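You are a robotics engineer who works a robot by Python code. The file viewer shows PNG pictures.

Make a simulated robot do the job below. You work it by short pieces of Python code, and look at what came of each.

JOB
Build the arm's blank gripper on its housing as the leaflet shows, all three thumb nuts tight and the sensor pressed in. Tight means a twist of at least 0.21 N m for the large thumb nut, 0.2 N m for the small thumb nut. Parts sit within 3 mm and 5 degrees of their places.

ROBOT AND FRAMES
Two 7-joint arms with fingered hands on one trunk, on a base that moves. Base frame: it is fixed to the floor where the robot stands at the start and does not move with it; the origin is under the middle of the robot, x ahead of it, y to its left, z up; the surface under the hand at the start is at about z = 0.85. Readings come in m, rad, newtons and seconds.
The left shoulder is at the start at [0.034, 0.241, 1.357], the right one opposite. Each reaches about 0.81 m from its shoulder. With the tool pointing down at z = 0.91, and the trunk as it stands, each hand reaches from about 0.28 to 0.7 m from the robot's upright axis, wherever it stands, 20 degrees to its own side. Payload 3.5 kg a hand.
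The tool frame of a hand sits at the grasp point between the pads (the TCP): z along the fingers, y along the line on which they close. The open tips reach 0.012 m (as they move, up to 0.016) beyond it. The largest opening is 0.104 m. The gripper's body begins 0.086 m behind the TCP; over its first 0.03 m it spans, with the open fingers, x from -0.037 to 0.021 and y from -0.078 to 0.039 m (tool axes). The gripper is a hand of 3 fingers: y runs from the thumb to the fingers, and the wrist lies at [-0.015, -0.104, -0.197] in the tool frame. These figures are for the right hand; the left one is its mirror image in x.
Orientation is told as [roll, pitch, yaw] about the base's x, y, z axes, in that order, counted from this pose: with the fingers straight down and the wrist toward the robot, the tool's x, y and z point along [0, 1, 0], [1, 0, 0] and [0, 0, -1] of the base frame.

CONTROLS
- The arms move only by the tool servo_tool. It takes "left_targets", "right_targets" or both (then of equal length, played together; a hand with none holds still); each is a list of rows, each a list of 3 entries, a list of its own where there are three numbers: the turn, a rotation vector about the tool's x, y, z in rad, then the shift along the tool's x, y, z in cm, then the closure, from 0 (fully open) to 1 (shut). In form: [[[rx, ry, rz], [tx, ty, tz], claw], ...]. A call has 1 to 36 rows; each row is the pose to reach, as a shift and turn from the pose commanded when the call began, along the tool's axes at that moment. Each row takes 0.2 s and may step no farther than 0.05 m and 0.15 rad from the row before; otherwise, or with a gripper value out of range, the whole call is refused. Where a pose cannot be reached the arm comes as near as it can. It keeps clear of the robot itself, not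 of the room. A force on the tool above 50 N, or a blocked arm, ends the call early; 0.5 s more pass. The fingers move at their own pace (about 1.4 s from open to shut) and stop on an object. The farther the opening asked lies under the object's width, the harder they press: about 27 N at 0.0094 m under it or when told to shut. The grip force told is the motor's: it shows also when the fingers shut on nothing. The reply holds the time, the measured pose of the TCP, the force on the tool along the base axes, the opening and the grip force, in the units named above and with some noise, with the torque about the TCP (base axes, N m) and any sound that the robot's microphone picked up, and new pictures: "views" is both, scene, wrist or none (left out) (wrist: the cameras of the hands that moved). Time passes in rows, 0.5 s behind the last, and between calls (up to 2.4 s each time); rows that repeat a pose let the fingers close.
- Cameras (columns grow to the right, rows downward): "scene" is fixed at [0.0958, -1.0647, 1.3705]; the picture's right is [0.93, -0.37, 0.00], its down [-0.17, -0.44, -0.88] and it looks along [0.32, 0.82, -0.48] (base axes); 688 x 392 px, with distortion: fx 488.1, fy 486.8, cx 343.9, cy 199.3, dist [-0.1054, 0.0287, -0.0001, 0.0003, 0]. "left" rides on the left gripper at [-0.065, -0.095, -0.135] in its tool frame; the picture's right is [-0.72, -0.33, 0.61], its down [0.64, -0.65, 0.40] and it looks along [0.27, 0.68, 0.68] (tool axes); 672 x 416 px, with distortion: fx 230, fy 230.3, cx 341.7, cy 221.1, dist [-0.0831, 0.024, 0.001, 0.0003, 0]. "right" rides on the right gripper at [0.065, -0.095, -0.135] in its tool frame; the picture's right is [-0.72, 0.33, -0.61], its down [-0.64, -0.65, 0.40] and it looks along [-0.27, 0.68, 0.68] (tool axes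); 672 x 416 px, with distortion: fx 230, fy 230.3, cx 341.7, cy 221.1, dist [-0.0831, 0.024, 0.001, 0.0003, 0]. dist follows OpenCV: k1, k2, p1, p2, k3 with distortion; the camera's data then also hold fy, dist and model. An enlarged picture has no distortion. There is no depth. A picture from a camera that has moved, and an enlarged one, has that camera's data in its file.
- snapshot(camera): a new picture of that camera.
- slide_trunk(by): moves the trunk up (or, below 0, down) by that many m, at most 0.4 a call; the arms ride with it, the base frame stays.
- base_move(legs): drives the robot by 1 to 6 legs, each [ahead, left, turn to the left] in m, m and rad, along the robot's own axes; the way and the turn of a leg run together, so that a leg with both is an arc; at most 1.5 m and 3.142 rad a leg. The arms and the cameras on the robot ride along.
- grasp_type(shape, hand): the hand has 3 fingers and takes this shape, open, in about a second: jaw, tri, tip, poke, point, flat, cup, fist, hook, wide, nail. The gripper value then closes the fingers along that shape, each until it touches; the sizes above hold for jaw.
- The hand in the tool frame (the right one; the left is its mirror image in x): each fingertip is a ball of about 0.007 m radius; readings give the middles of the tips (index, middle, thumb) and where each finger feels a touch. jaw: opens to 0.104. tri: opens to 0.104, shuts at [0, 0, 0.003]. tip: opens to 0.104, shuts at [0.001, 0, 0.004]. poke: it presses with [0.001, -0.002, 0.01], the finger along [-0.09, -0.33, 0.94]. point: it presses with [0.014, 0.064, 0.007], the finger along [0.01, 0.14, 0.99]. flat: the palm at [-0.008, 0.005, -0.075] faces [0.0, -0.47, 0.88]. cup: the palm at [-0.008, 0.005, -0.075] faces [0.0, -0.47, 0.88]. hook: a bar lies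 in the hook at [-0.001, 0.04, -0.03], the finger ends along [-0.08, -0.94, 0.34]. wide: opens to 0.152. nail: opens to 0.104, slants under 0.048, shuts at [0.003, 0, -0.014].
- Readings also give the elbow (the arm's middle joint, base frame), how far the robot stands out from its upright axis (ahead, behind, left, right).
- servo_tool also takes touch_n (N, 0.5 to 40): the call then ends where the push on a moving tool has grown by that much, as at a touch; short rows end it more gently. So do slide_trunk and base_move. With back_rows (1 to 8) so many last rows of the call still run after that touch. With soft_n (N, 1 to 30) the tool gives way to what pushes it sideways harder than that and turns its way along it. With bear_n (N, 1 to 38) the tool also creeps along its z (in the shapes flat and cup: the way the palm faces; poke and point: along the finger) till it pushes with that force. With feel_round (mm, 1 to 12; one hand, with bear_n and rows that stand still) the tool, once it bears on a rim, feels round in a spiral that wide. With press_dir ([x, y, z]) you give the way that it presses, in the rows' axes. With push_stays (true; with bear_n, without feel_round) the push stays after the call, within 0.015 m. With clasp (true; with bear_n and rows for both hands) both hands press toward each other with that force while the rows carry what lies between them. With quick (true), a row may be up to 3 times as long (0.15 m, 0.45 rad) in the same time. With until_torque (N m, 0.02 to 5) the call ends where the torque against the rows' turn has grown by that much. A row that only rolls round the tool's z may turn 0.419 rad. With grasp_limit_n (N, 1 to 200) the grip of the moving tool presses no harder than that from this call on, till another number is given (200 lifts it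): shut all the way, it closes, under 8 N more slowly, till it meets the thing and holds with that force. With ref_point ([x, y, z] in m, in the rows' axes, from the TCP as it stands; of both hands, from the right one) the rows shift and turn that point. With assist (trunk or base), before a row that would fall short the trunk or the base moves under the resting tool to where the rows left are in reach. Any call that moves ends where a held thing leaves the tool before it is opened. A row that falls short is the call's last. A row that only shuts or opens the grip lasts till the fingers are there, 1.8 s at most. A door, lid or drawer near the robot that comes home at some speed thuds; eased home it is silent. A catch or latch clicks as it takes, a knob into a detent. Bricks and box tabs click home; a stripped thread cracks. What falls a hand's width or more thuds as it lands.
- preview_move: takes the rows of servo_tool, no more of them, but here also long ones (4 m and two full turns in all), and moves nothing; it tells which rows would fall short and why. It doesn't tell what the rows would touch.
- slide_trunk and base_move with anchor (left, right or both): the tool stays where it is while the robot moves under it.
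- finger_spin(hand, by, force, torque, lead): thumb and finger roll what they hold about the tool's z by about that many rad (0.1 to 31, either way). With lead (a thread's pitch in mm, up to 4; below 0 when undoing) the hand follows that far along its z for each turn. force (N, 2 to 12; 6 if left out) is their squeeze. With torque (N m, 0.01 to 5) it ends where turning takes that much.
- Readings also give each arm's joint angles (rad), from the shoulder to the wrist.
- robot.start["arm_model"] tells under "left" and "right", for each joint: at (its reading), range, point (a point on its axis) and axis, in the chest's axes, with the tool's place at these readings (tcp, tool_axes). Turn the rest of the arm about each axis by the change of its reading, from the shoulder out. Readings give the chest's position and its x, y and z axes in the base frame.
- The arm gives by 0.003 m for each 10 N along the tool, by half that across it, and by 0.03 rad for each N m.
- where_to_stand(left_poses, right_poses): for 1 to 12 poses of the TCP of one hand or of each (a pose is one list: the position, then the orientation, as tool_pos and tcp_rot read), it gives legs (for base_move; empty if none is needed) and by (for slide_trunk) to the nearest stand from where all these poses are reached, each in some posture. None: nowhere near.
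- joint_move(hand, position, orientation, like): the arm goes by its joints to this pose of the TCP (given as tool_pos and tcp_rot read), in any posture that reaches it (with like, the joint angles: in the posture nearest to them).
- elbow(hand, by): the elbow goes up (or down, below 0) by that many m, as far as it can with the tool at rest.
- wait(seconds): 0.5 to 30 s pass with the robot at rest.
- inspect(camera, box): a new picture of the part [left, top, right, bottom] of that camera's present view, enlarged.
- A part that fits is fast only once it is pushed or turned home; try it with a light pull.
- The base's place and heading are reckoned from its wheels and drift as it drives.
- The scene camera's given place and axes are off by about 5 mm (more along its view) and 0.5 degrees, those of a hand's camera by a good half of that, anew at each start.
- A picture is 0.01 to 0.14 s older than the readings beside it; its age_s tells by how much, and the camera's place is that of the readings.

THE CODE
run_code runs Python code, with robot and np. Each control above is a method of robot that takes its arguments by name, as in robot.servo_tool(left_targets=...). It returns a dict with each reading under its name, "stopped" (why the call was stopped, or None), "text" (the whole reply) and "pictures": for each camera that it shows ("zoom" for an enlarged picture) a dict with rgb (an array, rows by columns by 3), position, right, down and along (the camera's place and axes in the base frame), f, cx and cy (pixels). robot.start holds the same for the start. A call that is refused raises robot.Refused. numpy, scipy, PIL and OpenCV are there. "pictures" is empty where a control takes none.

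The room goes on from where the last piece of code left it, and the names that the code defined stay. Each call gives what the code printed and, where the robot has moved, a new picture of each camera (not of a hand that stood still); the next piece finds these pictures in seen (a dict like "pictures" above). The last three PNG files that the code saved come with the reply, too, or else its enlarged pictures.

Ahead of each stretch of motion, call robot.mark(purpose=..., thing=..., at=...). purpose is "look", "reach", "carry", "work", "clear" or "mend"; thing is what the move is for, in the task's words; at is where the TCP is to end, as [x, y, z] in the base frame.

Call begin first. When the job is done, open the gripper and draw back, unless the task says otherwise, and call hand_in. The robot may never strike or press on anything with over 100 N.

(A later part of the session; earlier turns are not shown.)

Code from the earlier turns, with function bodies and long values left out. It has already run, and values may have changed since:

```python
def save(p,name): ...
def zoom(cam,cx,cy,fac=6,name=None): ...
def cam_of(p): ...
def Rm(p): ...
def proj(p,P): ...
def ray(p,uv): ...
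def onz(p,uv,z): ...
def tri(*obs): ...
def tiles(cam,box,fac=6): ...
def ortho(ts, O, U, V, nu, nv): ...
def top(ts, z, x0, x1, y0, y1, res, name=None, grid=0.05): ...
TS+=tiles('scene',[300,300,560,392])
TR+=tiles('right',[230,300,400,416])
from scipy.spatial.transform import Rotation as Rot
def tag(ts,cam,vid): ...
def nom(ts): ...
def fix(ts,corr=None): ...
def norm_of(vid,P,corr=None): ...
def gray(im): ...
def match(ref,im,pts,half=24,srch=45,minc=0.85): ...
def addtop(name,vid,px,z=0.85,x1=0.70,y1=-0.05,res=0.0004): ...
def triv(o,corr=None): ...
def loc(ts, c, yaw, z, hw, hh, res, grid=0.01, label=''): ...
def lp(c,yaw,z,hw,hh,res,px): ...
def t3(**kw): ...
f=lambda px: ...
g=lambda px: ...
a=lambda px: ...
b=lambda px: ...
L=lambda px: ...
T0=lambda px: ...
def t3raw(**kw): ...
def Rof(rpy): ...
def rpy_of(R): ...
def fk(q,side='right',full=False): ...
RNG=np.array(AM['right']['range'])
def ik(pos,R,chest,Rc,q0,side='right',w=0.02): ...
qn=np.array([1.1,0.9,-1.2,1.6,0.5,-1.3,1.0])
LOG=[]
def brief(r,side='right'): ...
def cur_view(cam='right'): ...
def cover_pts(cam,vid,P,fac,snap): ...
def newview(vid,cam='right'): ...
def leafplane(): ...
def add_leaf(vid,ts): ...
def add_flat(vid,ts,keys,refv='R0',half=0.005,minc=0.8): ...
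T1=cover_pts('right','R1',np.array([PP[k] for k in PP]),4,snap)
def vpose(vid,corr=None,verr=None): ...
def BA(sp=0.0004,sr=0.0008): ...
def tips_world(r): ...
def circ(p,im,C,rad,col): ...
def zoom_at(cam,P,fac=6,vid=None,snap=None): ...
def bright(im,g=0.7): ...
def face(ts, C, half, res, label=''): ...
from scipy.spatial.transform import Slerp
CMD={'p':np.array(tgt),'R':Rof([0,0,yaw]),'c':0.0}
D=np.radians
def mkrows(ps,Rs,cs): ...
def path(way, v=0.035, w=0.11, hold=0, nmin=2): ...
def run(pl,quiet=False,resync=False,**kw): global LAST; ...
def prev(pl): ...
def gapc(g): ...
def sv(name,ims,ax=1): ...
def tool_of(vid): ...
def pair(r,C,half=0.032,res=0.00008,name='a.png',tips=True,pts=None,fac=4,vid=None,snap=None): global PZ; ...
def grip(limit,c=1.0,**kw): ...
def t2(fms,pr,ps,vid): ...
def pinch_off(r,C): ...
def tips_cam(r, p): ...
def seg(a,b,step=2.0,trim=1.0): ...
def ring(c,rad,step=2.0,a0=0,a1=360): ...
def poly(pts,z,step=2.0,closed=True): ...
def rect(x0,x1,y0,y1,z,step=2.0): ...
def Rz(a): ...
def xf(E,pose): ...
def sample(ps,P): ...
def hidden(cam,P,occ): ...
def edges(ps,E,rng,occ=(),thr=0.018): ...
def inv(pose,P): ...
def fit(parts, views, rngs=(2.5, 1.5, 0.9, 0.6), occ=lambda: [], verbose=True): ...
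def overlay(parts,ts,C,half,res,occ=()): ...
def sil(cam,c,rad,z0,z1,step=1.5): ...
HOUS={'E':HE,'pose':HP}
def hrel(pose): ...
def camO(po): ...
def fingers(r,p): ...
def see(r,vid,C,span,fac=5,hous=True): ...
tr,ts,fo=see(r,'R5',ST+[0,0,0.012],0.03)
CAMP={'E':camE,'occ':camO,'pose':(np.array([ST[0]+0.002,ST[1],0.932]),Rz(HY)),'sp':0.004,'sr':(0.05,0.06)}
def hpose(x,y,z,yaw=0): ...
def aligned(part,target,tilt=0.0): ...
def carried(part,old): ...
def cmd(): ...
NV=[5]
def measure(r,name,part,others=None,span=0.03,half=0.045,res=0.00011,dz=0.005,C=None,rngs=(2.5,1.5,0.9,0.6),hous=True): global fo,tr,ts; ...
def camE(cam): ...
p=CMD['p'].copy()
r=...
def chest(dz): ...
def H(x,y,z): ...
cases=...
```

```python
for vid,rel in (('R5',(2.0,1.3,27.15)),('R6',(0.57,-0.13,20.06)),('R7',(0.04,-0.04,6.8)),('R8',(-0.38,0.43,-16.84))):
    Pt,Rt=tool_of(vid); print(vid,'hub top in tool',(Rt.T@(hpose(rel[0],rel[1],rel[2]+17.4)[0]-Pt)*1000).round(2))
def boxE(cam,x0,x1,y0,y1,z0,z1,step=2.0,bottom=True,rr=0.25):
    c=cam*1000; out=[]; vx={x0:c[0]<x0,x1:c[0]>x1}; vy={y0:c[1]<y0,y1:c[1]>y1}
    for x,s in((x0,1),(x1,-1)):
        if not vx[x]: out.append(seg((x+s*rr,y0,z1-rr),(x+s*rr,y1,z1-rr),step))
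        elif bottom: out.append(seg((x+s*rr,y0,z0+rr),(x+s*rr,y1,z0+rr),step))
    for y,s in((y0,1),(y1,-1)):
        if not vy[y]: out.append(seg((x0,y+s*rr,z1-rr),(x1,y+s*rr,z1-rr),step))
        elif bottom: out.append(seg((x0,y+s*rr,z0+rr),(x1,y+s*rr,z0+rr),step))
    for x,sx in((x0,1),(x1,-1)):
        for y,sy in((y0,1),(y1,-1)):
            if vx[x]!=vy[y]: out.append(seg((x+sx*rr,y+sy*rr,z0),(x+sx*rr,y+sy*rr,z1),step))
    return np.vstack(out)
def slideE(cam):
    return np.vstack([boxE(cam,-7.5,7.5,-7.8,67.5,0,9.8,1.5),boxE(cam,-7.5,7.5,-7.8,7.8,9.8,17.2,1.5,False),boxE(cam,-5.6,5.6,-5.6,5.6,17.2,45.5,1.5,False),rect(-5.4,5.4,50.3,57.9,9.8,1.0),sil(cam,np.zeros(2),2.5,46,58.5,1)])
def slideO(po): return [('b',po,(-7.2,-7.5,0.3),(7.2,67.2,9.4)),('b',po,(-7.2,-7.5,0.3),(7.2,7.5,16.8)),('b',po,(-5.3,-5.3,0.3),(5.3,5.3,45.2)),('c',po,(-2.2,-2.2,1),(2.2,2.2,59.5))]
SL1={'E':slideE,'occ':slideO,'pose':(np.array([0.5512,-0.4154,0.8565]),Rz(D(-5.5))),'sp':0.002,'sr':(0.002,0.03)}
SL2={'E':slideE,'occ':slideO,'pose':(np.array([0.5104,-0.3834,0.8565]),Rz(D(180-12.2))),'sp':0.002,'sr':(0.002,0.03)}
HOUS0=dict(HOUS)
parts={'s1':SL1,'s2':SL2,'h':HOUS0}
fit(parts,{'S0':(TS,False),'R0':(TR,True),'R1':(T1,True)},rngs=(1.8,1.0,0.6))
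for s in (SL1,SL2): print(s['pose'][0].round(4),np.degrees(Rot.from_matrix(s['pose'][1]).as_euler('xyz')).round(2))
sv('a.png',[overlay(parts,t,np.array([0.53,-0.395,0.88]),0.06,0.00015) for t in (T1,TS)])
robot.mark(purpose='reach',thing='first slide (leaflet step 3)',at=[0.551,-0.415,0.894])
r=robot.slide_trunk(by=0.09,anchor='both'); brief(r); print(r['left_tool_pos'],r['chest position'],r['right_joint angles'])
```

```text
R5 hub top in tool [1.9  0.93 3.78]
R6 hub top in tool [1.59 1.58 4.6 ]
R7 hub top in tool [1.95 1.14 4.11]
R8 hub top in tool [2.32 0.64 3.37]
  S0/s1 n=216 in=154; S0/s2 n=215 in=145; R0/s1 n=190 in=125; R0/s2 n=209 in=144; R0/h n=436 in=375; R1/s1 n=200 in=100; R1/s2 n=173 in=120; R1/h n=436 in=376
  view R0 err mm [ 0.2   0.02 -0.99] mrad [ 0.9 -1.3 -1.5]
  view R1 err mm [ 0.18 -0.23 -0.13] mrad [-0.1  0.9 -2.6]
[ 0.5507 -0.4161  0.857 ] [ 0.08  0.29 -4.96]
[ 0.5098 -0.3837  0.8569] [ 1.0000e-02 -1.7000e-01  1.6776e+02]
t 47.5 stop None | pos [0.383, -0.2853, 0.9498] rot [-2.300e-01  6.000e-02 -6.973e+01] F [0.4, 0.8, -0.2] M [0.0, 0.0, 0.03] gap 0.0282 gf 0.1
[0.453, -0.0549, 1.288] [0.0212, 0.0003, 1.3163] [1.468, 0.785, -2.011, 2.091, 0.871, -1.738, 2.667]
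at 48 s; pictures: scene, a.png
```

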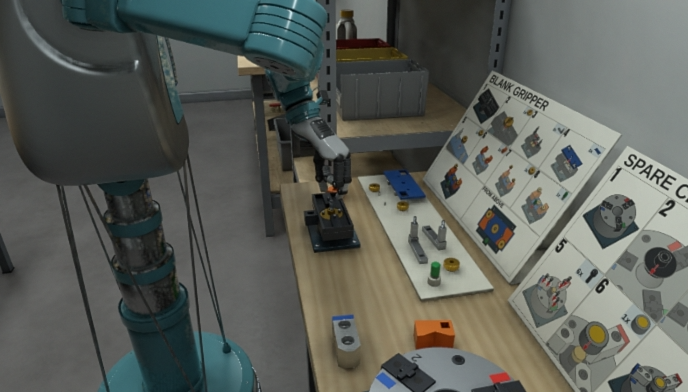

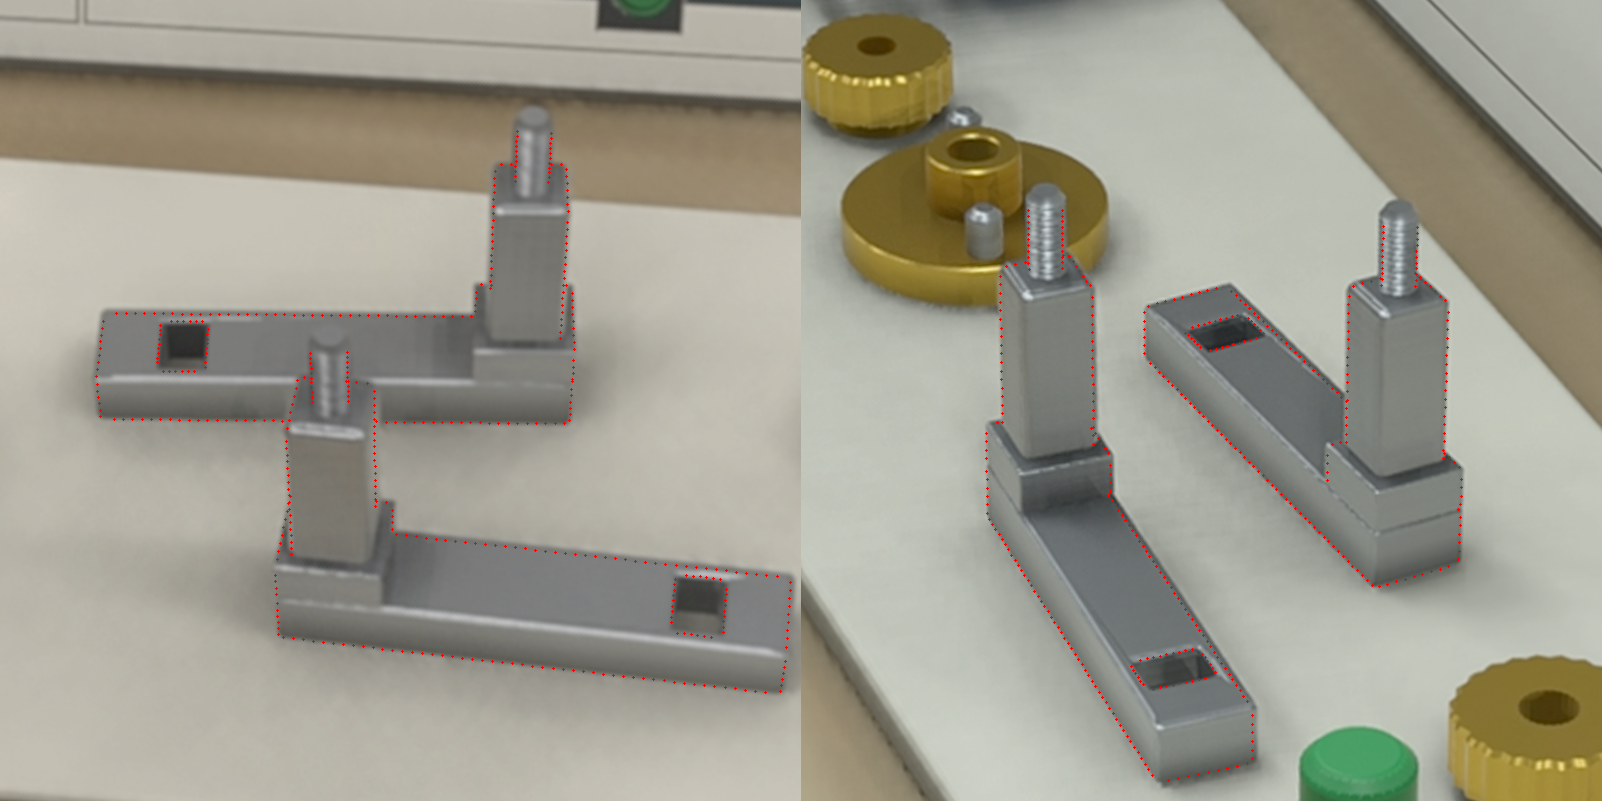

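```python
def slideE(cam):
    return np.vstack([boxE(cam,-7.6,7.6,-7.8,67.6,0,9.8,1.5),boxE(cam,-7.6,7.6,-7.8,7.8,9.8,17.2,1.5,False),boxE(cam,-5.75,5.75,-5.75,5.75,17.2,45.5,1.5,False),rect(-5.4,5.4,50.3,57.9,9.8,1.0),sil(cam,np.zeros(2),2.9,46,58,1)])
SL1['E']=SL2['E']=slideE
CMD['p']=np.array([0.3837,-0.2846,0.9494])
g1=SL1['pose'][0].copy()
pl=path([((0.45,-0.335,0.958),D(-42),gapc(0.032)),((g1[0]-0.006,g1[1]+0.004,0.945),D(-7),None),((g1[0],g1[1],0.908),D(-5),None)],v=0.028,w=0.12,hold=1)
pv=prev(pl)
if 'every row is in reach' in pv['text']: r=run(pl)
PINCH=np.array([0.0005,0.0008,0.0038])
def locate(r,marks,C,span=0.03,half=0.045,res=0.00011):
    # place the hand camera by known, resting parts; gives the tool's true pose
    global tr,ts,fo
    NV[0]+=1; vid='R%d'%NV[0]; tr,ts,fo=see(r,vid,np.array(C),span,hous='h' in marks)
    parts={k:dict(v,sp=None) for k,v in marks.items()}
    fit(parts,{vid:(tr,True)},occ=lambda:fo,rngs=(3.0,1.8,1.0,0.6))
    sv('a.png',[overlay(parts,t,C,half,res,fo) for t in (tr,ts)])
    Pt,Rt=tool_of(vid); print('tool true',Pt.round(4),np.degrees(rpy_of(Rt)).round(2),'true-cmd',((Pt-CMD['p'])*1000).round(2)); return Pt,Rt
Pt,Rt=locate(r,{'s1':SL1,'s2':SL2},g1+[-0.01,0.015,0.03],span=0.045,half=0.055,res=0.00014)
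print('post axis in tool',(Rt.T@(g1+[0,0,0.034]-Pt)*1000).round(2))
```

```text
preview: every row is in reach | right fingertips at the last pose, as now bent (base frame): [[0.569, -0.419, 0.904], [0.544, -0.425, 0.955], [0.527, -0.415, 0.905]]
t 50.5 stop None | pos [0.547, -0.4185, 0.9074] rot [-0.06  0.34 -5.44] F [-1.2, 0.5, -0.1] M [-0.01, 0.01, -0.02] gap 0.0313 gf 0.1
    right_fingertips: [[-0.0006, 0.0232, 0.0047], [-0.0089, -0.0045, -0.0466], [0.0004, -0.0243, 0.0022]] | right_joint angles: [1.489, 0.97, -2.121, 1.342, 0.929, -0.414, 1.058] | right joints allow a turn about the tool's z of: [1.745, 0.0] | chest position: [0.0207, 0.0003, 1.3167]
    rows 14 meas-cmd mm [-3.7 -2.4 -0.6]
  R10/s1 n=212 in=151; R10/s2 n=225 in=175
  view R10 err mm [-0.61 -0.96 -1.29] mrad [-1.4 -0.8 -1.3]
tool true [ 0.5463 -0.4183  0.9068] [-0.14  0.23 -5.53] true-cmd [-4.37 -2.19 -1.21]
post axis in tool [ 2.63  4.2  15.76]
at 51 s; pictures: scene, right, a.png
```

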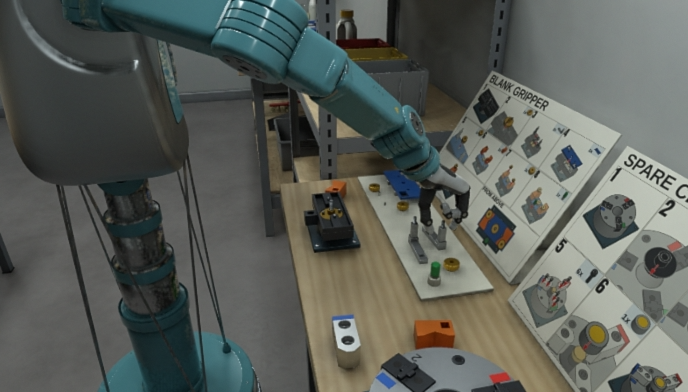

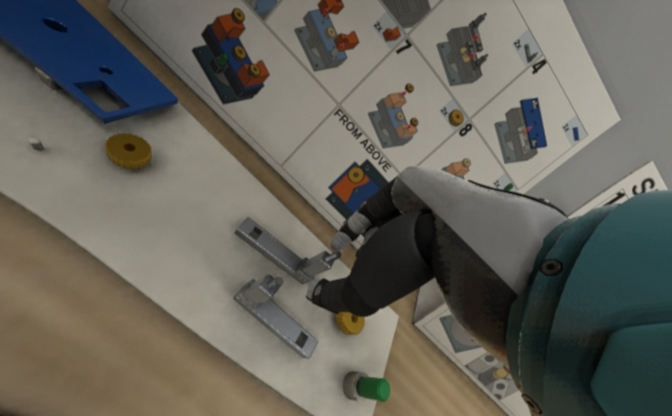

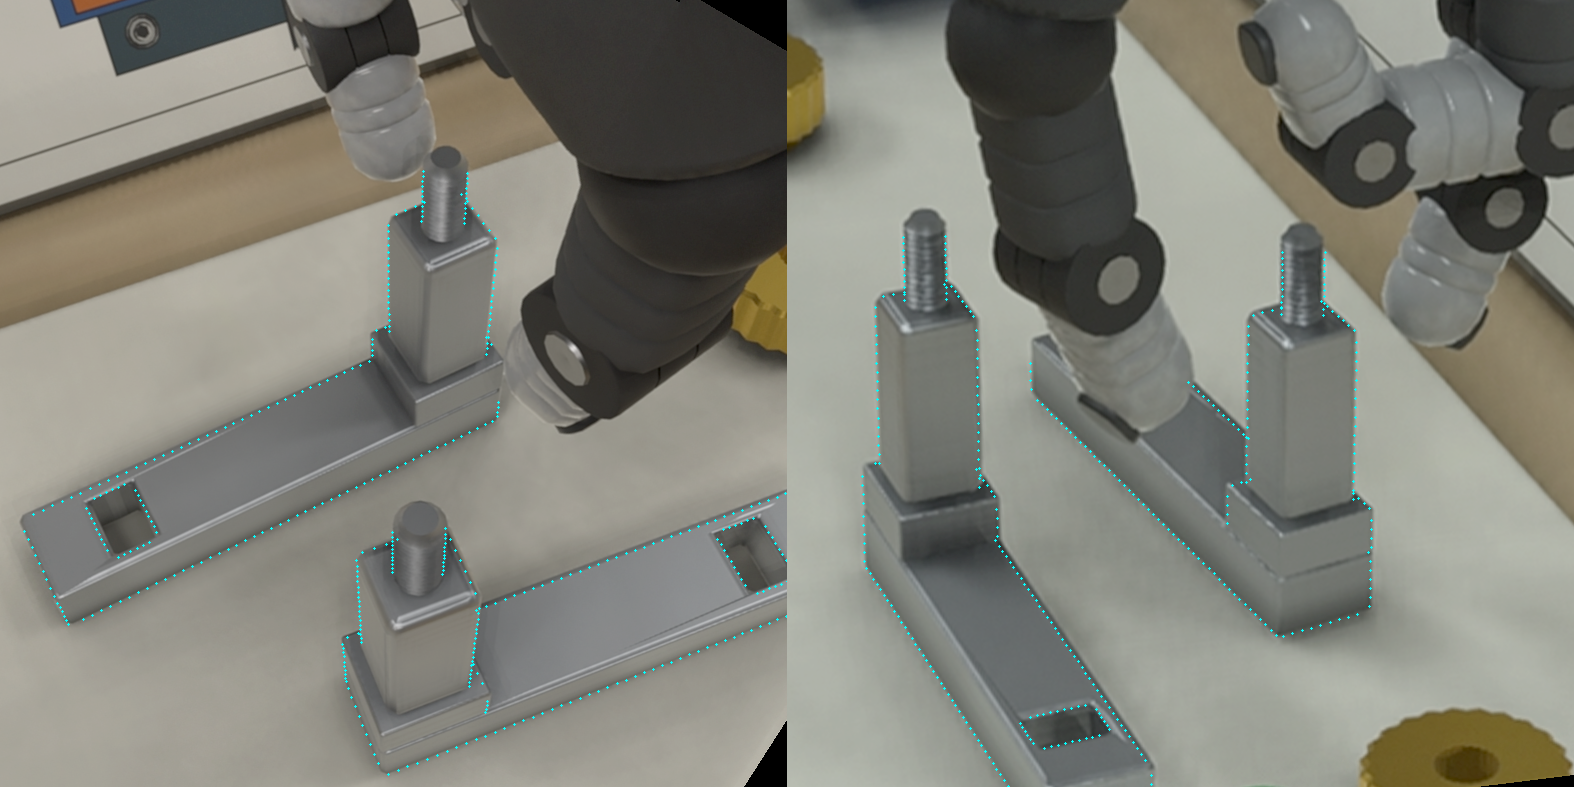

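```python
def rebase(Pt,Rt): CMD['p']=Pt.copy(); CMD['R']=Rt.copy()
rebase(Pt,Rt)
Rg=Rof([0,0,D(-5)]); pg=g1+[0,0,0.034]-Rg@np.array([-0.0003,0.0008,0.0038])
pl=path([(pg+[0,0,0.004],Rg,gapc(0.026)),(pg,Rg,gapc(0.021))],v=0.005)
r=run(pl,touch_n=3)
Pt,Rt=locate(r,{'s1':SL1,'s2':SL2},g1+[-0.01,0.015,0.03],span=0.045,half=0.055,res=0.00014)
off=(Rt.T@(g1+[0,0,0.034]-Pt)*1000); print('post axis in tool',off.round(2))
if abs(off[0])<2.0 and abs(off[1]-0.8)<1.8 and not r['stopped']:
    r=grip(15)
```

```text
t 52.0 stop None | pos [0.552, -0.4148, 0.8956] rot [-0.11  0.34 -4.81] F [-0.9, -0.5, -0.1] M [-0.03, -0.02, 0.02] gap 0.025 gf 2.9
    right_fingertips: [[-0.0004, 0.0186, 0.0029], [-0.0085, -0.004, -0.0474], [-0.0001, -0.0176, 0.0013]] | right_joint angles: [1.454, 0.934, -2.115, 1.29, 0.932, -0.386, 1.056] | right joints allow a turn about the tool's z of: [1.745, 0.0] | chest position: [0.0207, 0.0004, 1.3167]
    rows 5 meas-cmd mm [2.1 0.9 0.8]
  R11/s1 n=172 in=114; R11/s2 n=224 in=181
  view R11 err mm [-1.22 -0.38 -1.72] mrad [-0.7 -1.7 -2.5]
tool true [ 0.5515 -0.4148  0.8954] [-0.13  0.19 -5.02] true-cmd [1.55 0.91 0.63]
post axis in tool [-1.33 -0.65  4.43]
t 53.5 stop None | pos [0.5519, -0.4151, 0.8951] rot [-0.11  0.34 -4.81] F [0.6, -0.2, 0.3] M [0.01, -0.01, -0.03] gap 0.0096 gf 15.3
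    right_mean force: [-0.06, 0.05, 0.06] | right_fingertips: [[0.0013, 0.0115, 0.0027], [-0.0087, -0.0045, -0.0515], [-0.0001, -0.0101, 0.0028]] | right_touch: [[0.0006, 0.0064, 0.0032], -, [0.0001, -0.0049, 0.0033]] | right_joint angles: [1.452, 0.934, -2.115, 1.29, 0.93, -0.386, 1.058] | right joints allow a turn about the tool's z of: [1.745, 0.0] | chest position: [0.0208, 0.0004, 1.3167]
    rows 1 meas-cmd mm [2.  0.6 0.3]
at 54 s; pictures: scene, right, a.png
```

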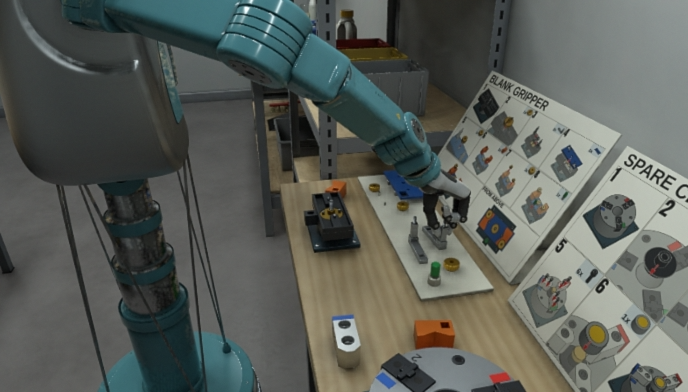

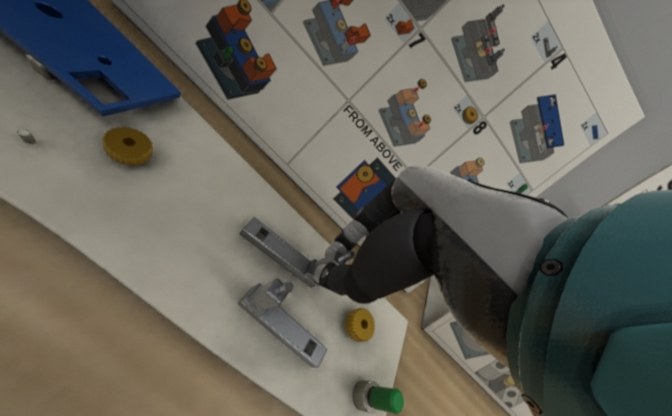

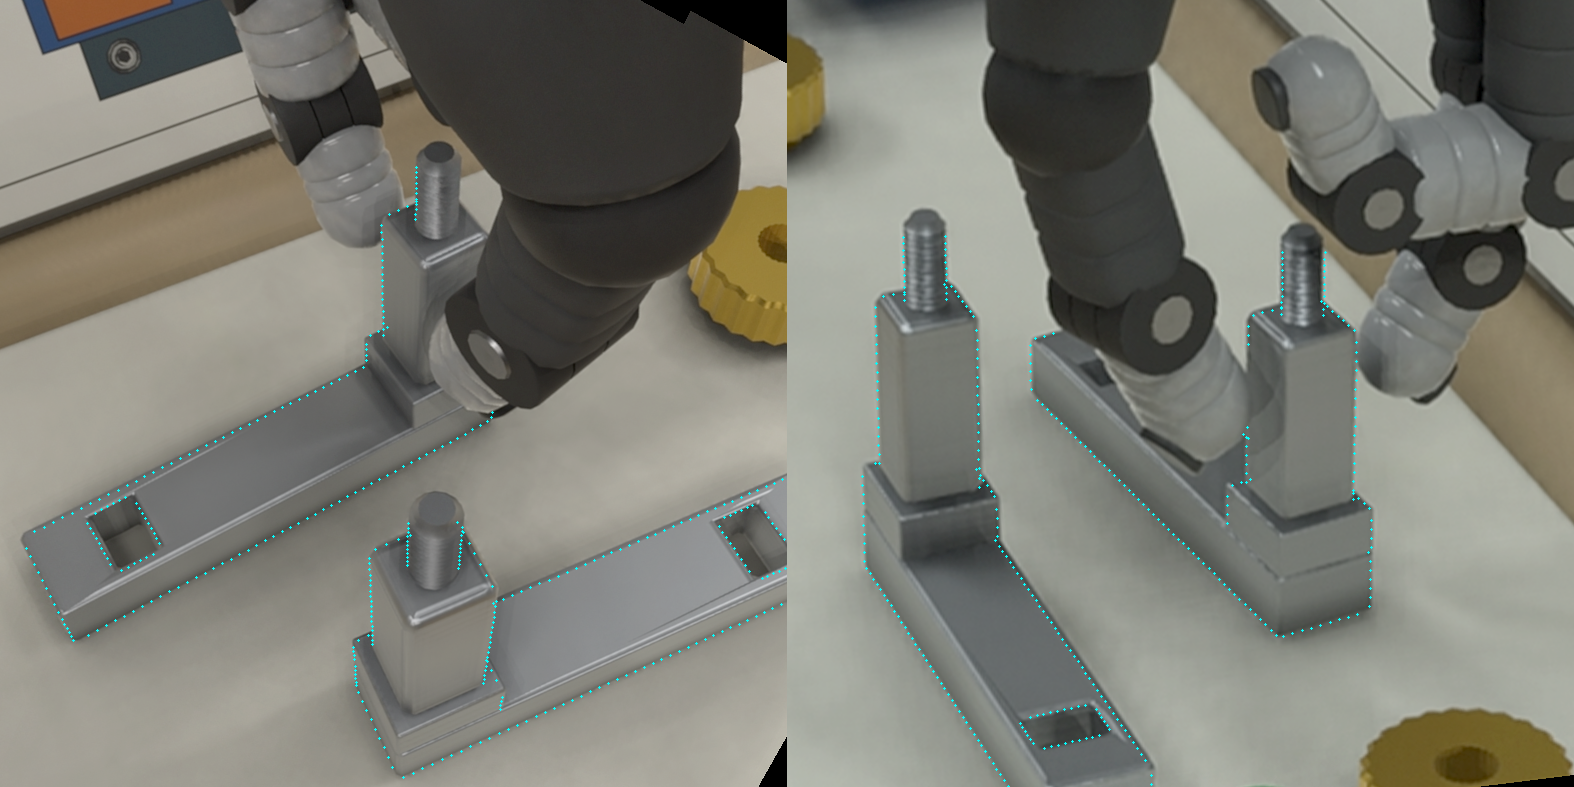

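```python
rebase(Pt,Rt)
PL1=hpose(-16.3,-54.1,-10)[0]
robot.mark(purpose='carry',thing='first slide (leaflet step 3)',at=[float(PL1[0]),float(PL1[1]),0.935])
old=cmd(); p=CMD['p'].copy()
r=run(([p+[0,0,z] for z in (0.002,0.006,0.011,0.014)],[CMD['R']]*4,[1.0]*4))
SL1h=dict(SL1,pose=carried(SL1['pose'],old),sp=0.004,sr=(0.08,0.08))
def measure2(r,name,part,marks,C,span=0.045,half=0.055,res=0.00014,rngs=(3,2,1.2,0.8,0.6)):
    global tr,ts,fo
    NV[0]+=1; vid='R%d'%NV[0]; tr,ts,fo=see(r,vid,np.array(C),span,hous='h' in marks)
    parts={k:dict(v,sp=None) for k,v in marks.items()}
    if marks: fit(parts,{vid:(tr,True)},occ=lambda:fo+part['occ'](part['pose']),rngs=(3,1.6,1.0),verbose=False)
    parts[name]=part
    fit(parts,{vid:(tr,True),'S0':(ts,False)},occ=lambda:fo,rngs=rngs)
    sv('a.png',[overlay(parts,t,C,half,res,fo) for t in (tr,ts)])
    Pt,Rt=tool_of(vid); print('tool true',Pt.round(4),np.degrees(rpy_of(Rt)).round(2),'true-cmd',((Pt-CMD['p'])*1000).round(2))
    print(name,'world',part['pose'][0].round(4),np.degrees(Rot.from_matrix(part['pose'][1]).as_euler('xyz')).round(2),'in housing',*hrel(part['pose']),'in tool',(Rt.T@(part['pose'][0]-Pt)*1000).round(2))
    return Pt,Rt
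Pt,Rt=measure2(r,'s1',SL1h,{'s2':SL2},g1+[-0.01,0.015,0.035])
```

```text
t 54.7 stop None | pos [0.5519, -0.4145, 0.9105] rot [ 0.34  0.06 -4.35] F [0.1, -0.2, -0.4] M [-0.01, 0.02, -0.01] gap 0.0096 gf 14.9
    right_fingertips: [[0.0013, 0.0115, 0.0027], [-0.0081, -0.0018, -0.0582], [-0.0001, -0.0101, 0.0028]] | right_touch: [[0.0014, 0.0073, 0.0029], -, [-0.0002, -0.0053, 0.0038]] | right_joint angles: [1.492, 0.963, -2.119, 1.332, 0.965, -0.401, 1.014] | right joints allow a turn about the tool's z of: [1.745, 0.0] | chest position: [0.0208, 0.0003, 1.3167]
    rows 4 meas-cmd mm [0.4 0.3 1.1]
  R12/s2 n=223 in=176; R12/s1 n=161 in=94; S0/s1 n=132 in=97
  view R12 err mm [-0.26 -0.62 -2.2 ] mrad [-1.8  0.2 -0. ]
tool true [ 0.5511 -0.4149  0.9088] [ 0.29  0.13 -4.39] true-cmd [-0.33 -0.06 -0.58]
s1 world [ 0.5512 -0.4186  0.8716] [-1.58  0.42 -1.33] in housing [ 189.91 -103.5   -35.79] [-1.45  0.54  9.01] in tool [-3.86  0.42 37.21]
at 55 s; pictures: scene, right, a.png
```

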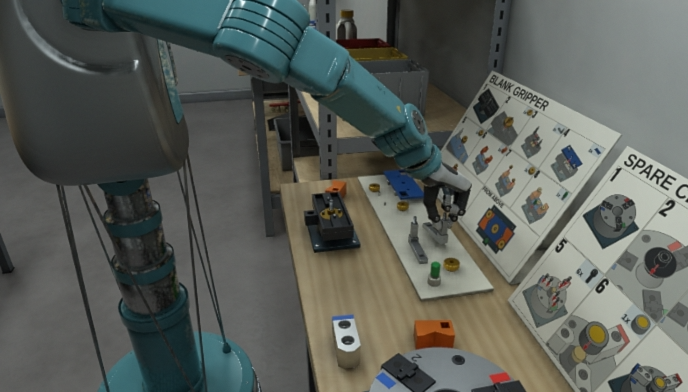

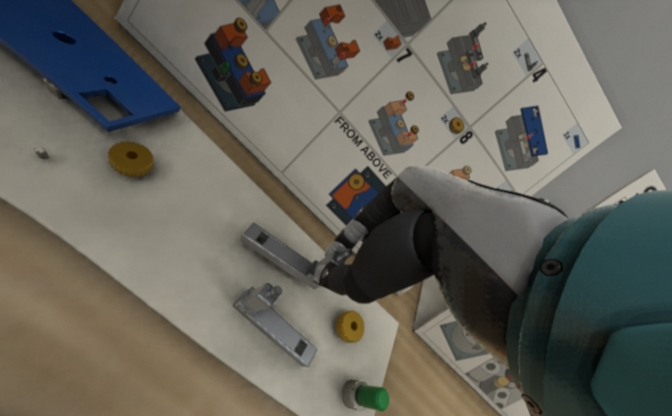

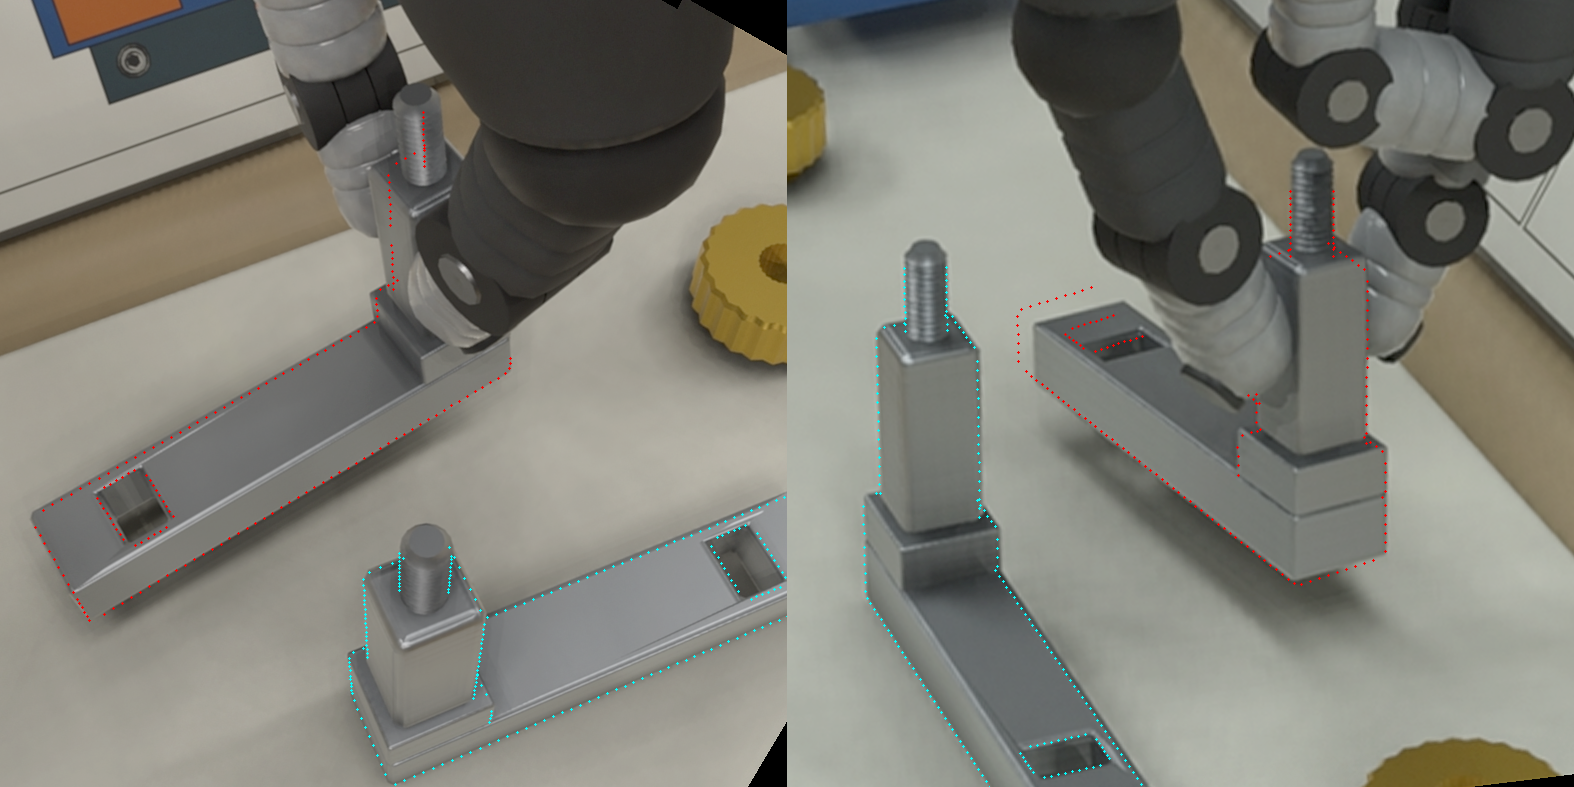

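```python
def score(part,views,occ,rng=0.5):
    n_=0;tot=0; oc=list(occ)+part['occ'](part['pose'])
    for ts_ in views:
        ps=fix(ts_); E=xf(part['E'](inv(part['pose'],ps[0]['position'])),part['pose']); E,N,s,ok=edges(ps,E,rng,oc); n_+=(ok&(abs(s)<0.0003)).sum(); tot+=len(ok)
    return n_/max(tot,1)
def multi(part,name,piv,trials,vid,occ,rngs=(2,1.2,0.7,0.5)):
    best=None; p0,R0=part['pose']; pw=p0+R0@np.array(piv)/1000
    for rv,dp in trials:
        dR=Rot.from_rotvec(R0@D(np.array(rv,float))).as_matrix(); c=dict(part,pose=(pw+dR@(p0-pw)+np.array(dp)/1000,dR@R0))
        fit({name:c},{vid:(tr,False),'S0':(ts,False)},occ=lambda:occ,rngs=rngs,verbose=False); sc=score(c,(tr,ts),occ)
        if best is None or sc>best[0]: best=(sc,c['pose'])
    part['pose']=best[1]; print('best score %.2f'%best[0])
vid='R%d'%NV[0]; oc2=fo+slideO(SL2['pose'])
multi(SL1h,'s1',(0,0,34),[((a_,0,c_),(0,0,0)) for a_ in(-2,-4,-7) for c_ in(-2,0)],vid,oc2)
print(SL1h['pose'][0].round(4),np.degrees(Rot.from_matrix(SL1h['pose'][1]).as_euler('xyz')).round(2),'in tool',(Rt.T@(SL1h['pose'][0]+SL1h['pose'][1]@[0,0,0.034]-Pt)*1000).round(2))
sv('a.png',[overlay({'s1':SL1h},t,g1+[-0.0,0.02,0.035],0.05,0.000125,oc2) for t in (tr,ts)])
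```

```text
best score 0.75
[ 0.5509 -0.4187  0.8719] [-4.95  2.63 -3.34] in tool [-0.91  1.57  3.07]
at 55 s; pictures: a.png
```

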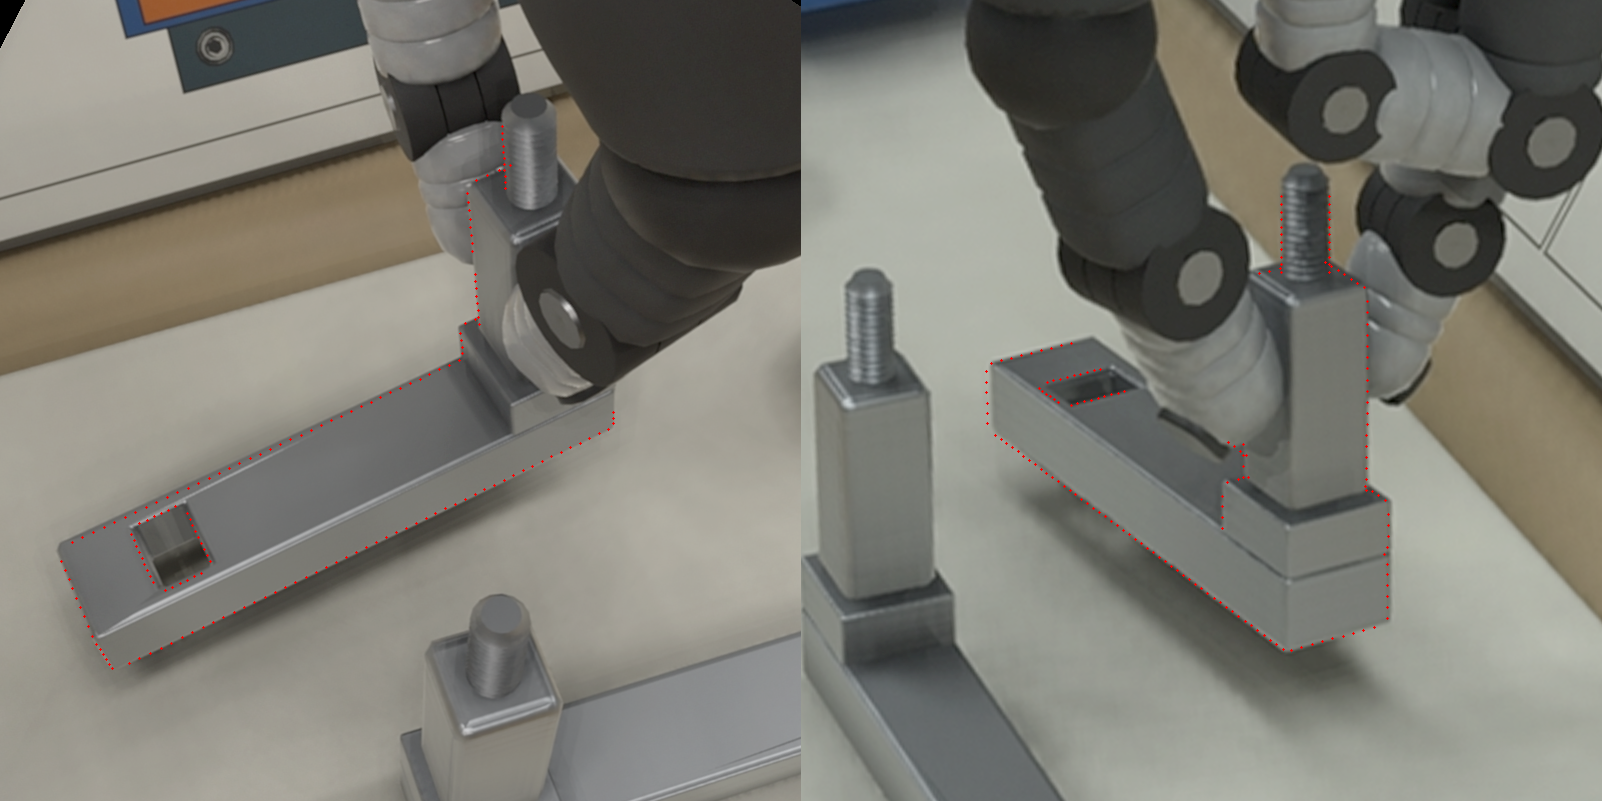

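```python
r=robot.wait(seconds=1.0); brief(r); print(r.get('right_mean force'))
Pt,Rt=measure2(r,'s1',SL1h,{'s2':SL2},g1+[-0.01,0.015,0.035],rngs=(1.5,1.0,0.6))
vid='R%d'%NV[0]; oc2=fo+slideO(SL2['pose'])
multi(SL1h,'s1',(0,0,34),[((a_,0,0),(0,0,0)) for a_ in(0,-2,-4,-7)],vid,oc2)
print(SL1h['pose'][0].round(4),np.degrees(Rot.from_matrix(SL1h['pose'][1]).as_euler('xyz')).round(2),'in tool',(Rt.T@(SL1h['pose'][0]+SL1h['pose'][1]@[0,0,0.034]-Pt)*1000).round(2))
sv('a.png',[overlay({'s1':SL1h},t,g1+[-0.0,0.02,0.035],0.05,0.000125,oc2) for t in (tr,ts)])
```

```text
t 55.7 stop None | pos [0.5521, -0.4145, 0.9105] rot [ 0.34  0.06 -4.35] F [0.0, -0.4, -0.9] M [0.0, -0.01, 0.0] gap 0.0096 gf 14.9
[-0.32, -0.14, -1.09]
  R13/s2 n=221 in=180; R13/s1 n=171 in=133; S0/s1 n=171 in=134
  view R13 err mm [-0.82 -0.71 -1.12] mrad [-0.1 -1.4 -1.1]
tool true [ 0.551  -0.4148  0.91  ] [ 0.38  0.04 -4.44] true-cmd [-0.43  0.06  0.55]
s1 world [ 0.5511 -0.4188  0.8723] [-4.93  2.52 -3.57] in housing [ 189.82 -103.71  -35.14] [-4.81  2.65  6.78] in tool [-4.23  0.37 37.68]
best score 0.83
[ 0.551  -0.4187  0.8723] [-4.94  2.58 -3.61] in tool [-1.04  1.79  3.86]
at 56 s; pictures: scene, a.png
```

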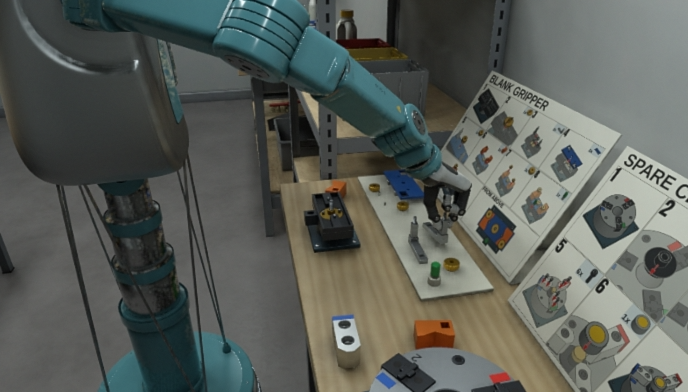

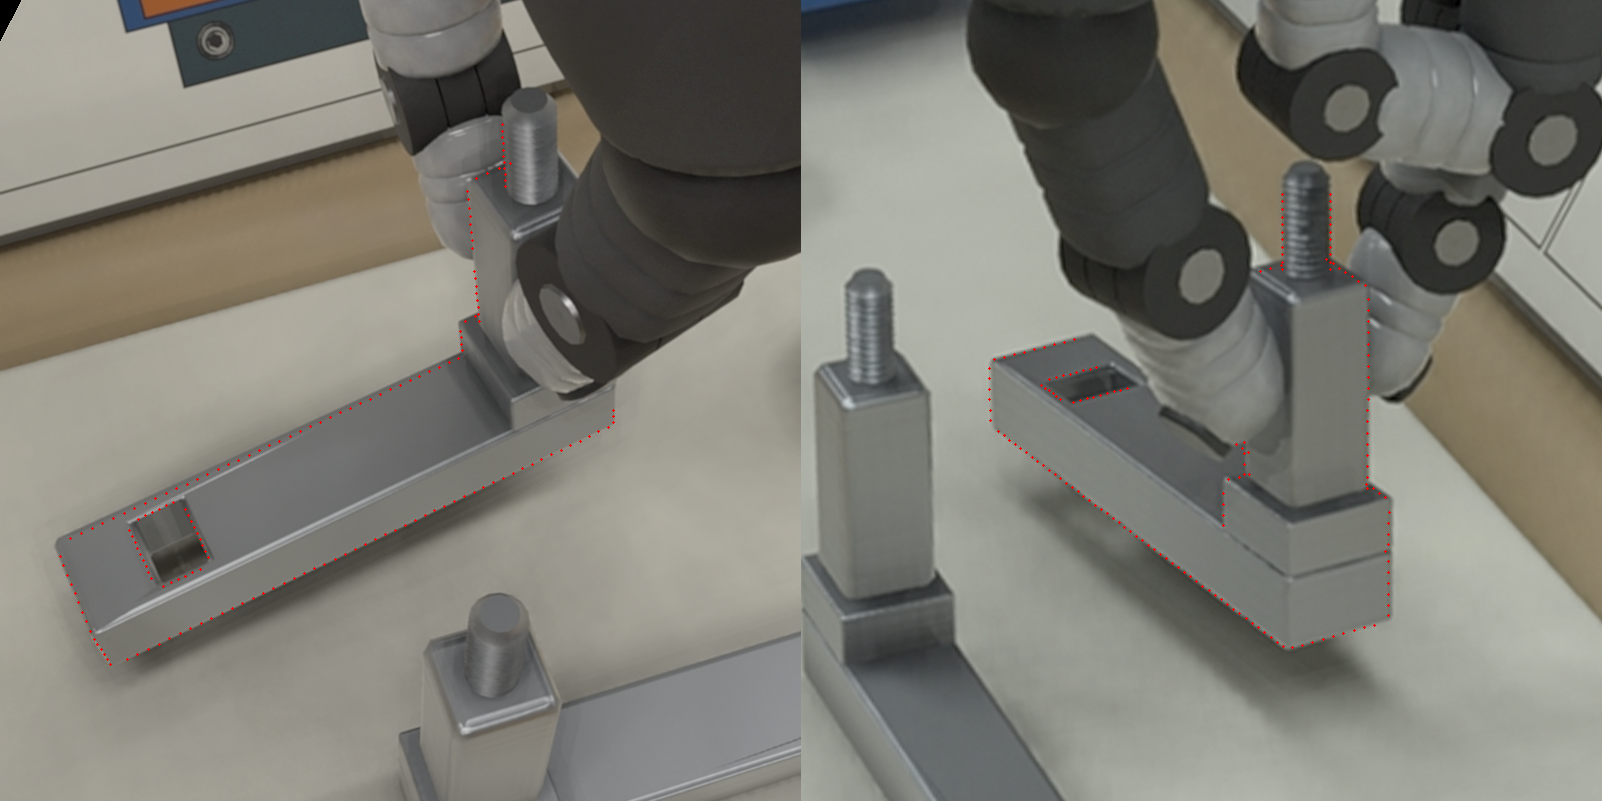

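```python
rebase(Pt,Rt); old=cmd(); p0=CMD['p'].copy()
pH,RH=aligned(SL1h['pose'],hpose(-16.25,-54.85,25),tilt=1.0); pL,_=aligned(SL1h['pose'],hpose(-16.25,-54.85,4),tilt=1.0)
print(pH.round(4),np.degrees(rpy_of(RH)).round(1))
Rmid=Slerp([0,1],Rot.from_matrix([CMD['R'],RH]))(0.6).as_matrix()
pl=path([(p0+[0,0,0.045],Rmid,1),(np.array([0.52,-0.402,pH[2]+0.003]),RH,1),(pH+[0.03,-0.012,0.002],RH,1),(pH+[0,0,-0.004],RH,1),(pL,RH,1)],v=0.022,w=0.08,hold=1)
pv=prev(pl)
if 'every row is in reach' in pv['text']:
    r=run(pl); SL1h['pose']=carried(SL1h['pose'],old)
    CAMF=dict(CAMP,sp=None)
    Pt,Rt=measure2(r,'s1',SL1h,{'h':HOUS,'cam':CAMF},hpose(-12,-25,12)[0],half=0.05,res=0.000125,rngs=(3,2,1.2,0.7,0.5))
```

```text
[ 0.3551 -0.3324  0.9697] [  5.3  -2.6 -11.4]
preview: every row is in reach | right fingertips at the last pose, as now bent (base frame): [[0.368, -0.332, 0.946], [0.349, -0.343, 1.005], [0.347, -0.329, 0.945]]
t 59.4 stop None | pos [0.357, -0.3307, 0.9479] rot [  5.16  -2.64 -11.29] F [-0.4, 0.2, -1.8] M [-0.01, 0.0, 0.0] gap 0.0097 gf 14.9
    right_fingertips: [[0.0013, 0.0115, 0.0027], [-0.0081, -0.0018, -0.0582], [0.0009, -0.0097, 0.0027]] | right_touch: [[0.0016, 0.0072, 0.0019], -, [0.0012, -0.0044, 0.0033]] | right_joint angles: [1.339, 1.424, -2.047, 2.314, 0.152, -0.929, 1.745] | right joints allow a turn about the tool's z of: [1.745, -0.524] | chest position: [0.02, 0.0002, 1.32]
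    rows 17 meas-cmd mm [ 1.8  1.8 -0.8]
  R14/h n=349 in=298; R14/cam n=89 in=37; R14/s1 n=146 in=120; S0/s1 n=128 in=90
  view R14 err mm [-0.05  0.01  0.39] mrad [ 0.8 -0.1 -2.5]
tool true [ 0.3558 -0.331   0.9485] [  5.15  -2.61 -11.45] true-cmd [ 0.62  1.51 -0.2 ]
s1 world [ 0.3575 -0.3338  0.9101] [ -1.85  -0.21 -10.39] in housing [-15.7  -54.94   3.24] [-1.75 -0.07 -0.05] in tool [-5.87  0.54 38.1 ]
at 59 s; pictures: scene, right, a.png
```

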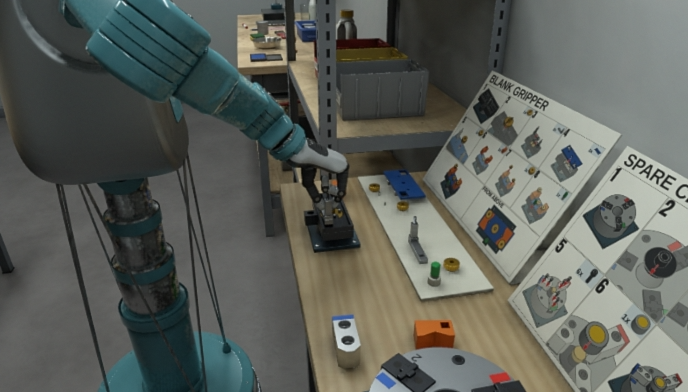

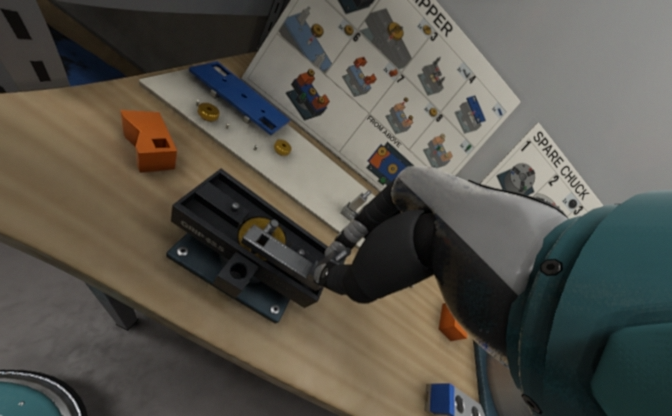

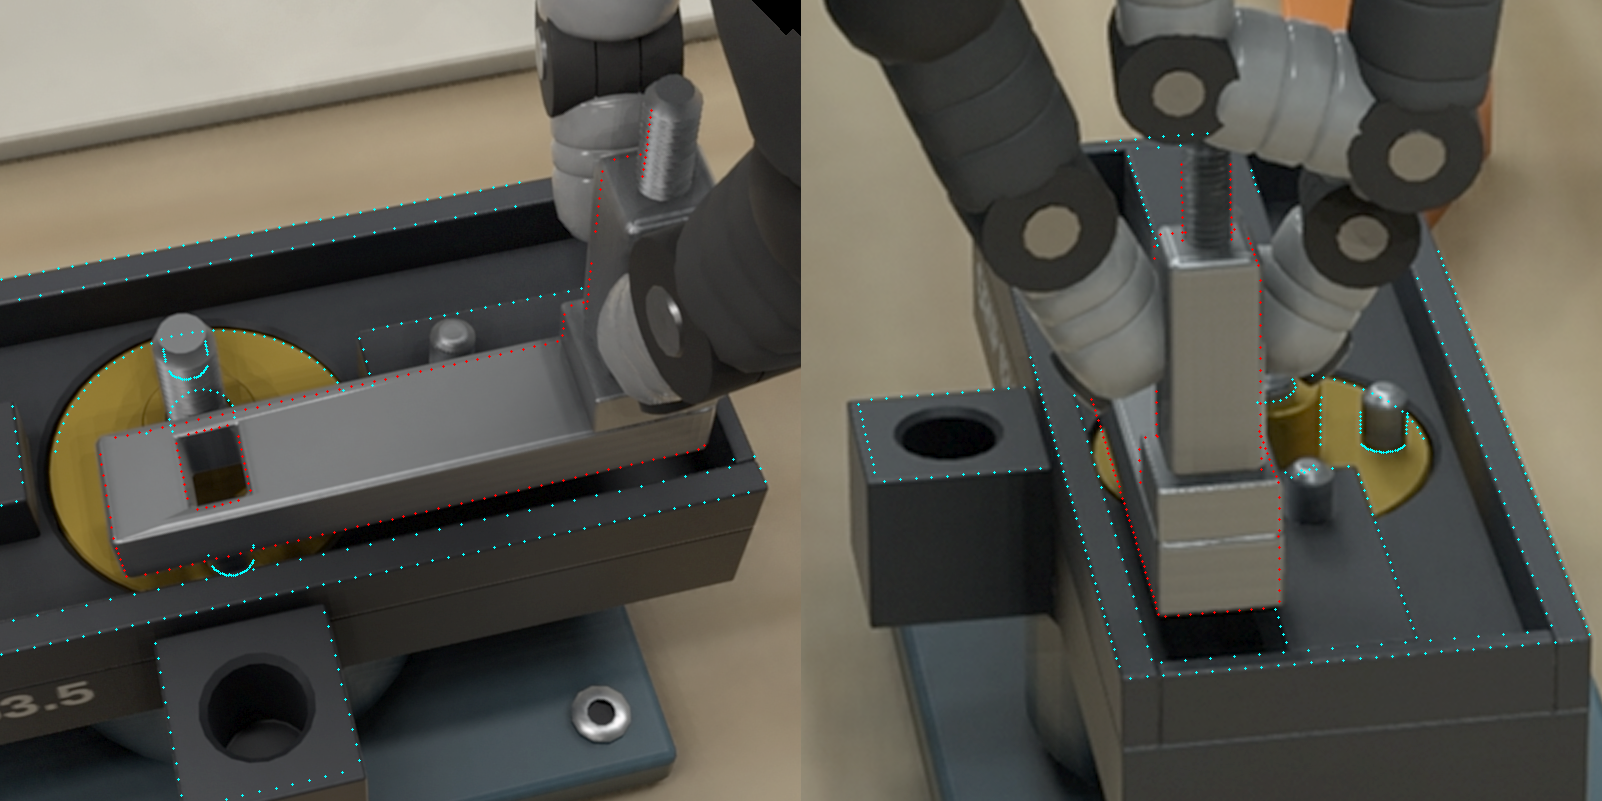

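```python
rebase(Pt,Rt); old=cmd()
tg=hpose(-16.25,-54.85,2.5); tg=(tg[0],tg[1]@Rot.from_euler('x',D(-0.4)).as_matrix())
p,R=aligned(SL1h['pose'],tg,tilt=1.0)
r=run(path([(p,R,1),(p+[0,0,-0.002],R,1),(p+[0,0,-0.007],R,1)],v=0.0013,w=0.02),touch_n=2.5)
SL1h['pose']=carried(SL1h['pose'],old)
Pt,Rt=measure2(r,'s1',SL1h,{'h':HOUS,'cam':CAMF},hpose(-12,-25,8)[0],half=0.05,res=0.000125,rngs=(2,1.2,0.7,0.5))
```

```text
t 61.4 stop None | pos [0.3548, -0.3313, 0.9404] rot [  6.19  -2.69 -11.52] F [-0.1, 0.1, -1.1] M [-0.05, 0.01, -0.01] gap 0.0097 gf 14.7
    right_fingertips: [[0.0013, 0.0115, 0.0027], [-0.0081, -0.0018, -0.0582], [0.0009, -0.0097, 0.0027]] | right_touch: [[0.0013, 0.007, 0.0025], -, [0.001, -0.0047, 0.0033]] | right_joint angles: [1.314, 1.424, -2.051, 2.293, 0.11, -0.89, 1.784] | right joints allow a turn about the tool's z of: [1.745, -0.524] | chest position: [0.0201, 0.0001, 1.32]
    rows 9 meas-cmd mm [-0.3  0.4 -0.4]
  R15/h n=340 in=289; R15/cam n=86 in=48; R15/s1 n=103 in=94; S0/s1 n=122 in=92
  view R15 err mm [-0.04 -1.81  0.29] mrad [-0.2 -0.6 -1.7]
tool true [ 0.3546 -0.3318  0.9409] [  6.35  -2.75 -11.56] true-cmd [-0.53 -0.07  0.16]
s1 world [ 0.3566 -0.3336  0.9037] [ -0.19  -0.23 -10.25] in housing [-16.66 -54.92  -3.11] [-0.09 -0.1   0.09] in tool [-5.55  0.55 36.91]
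at 61 s; pictures: scene, right, a.png
```

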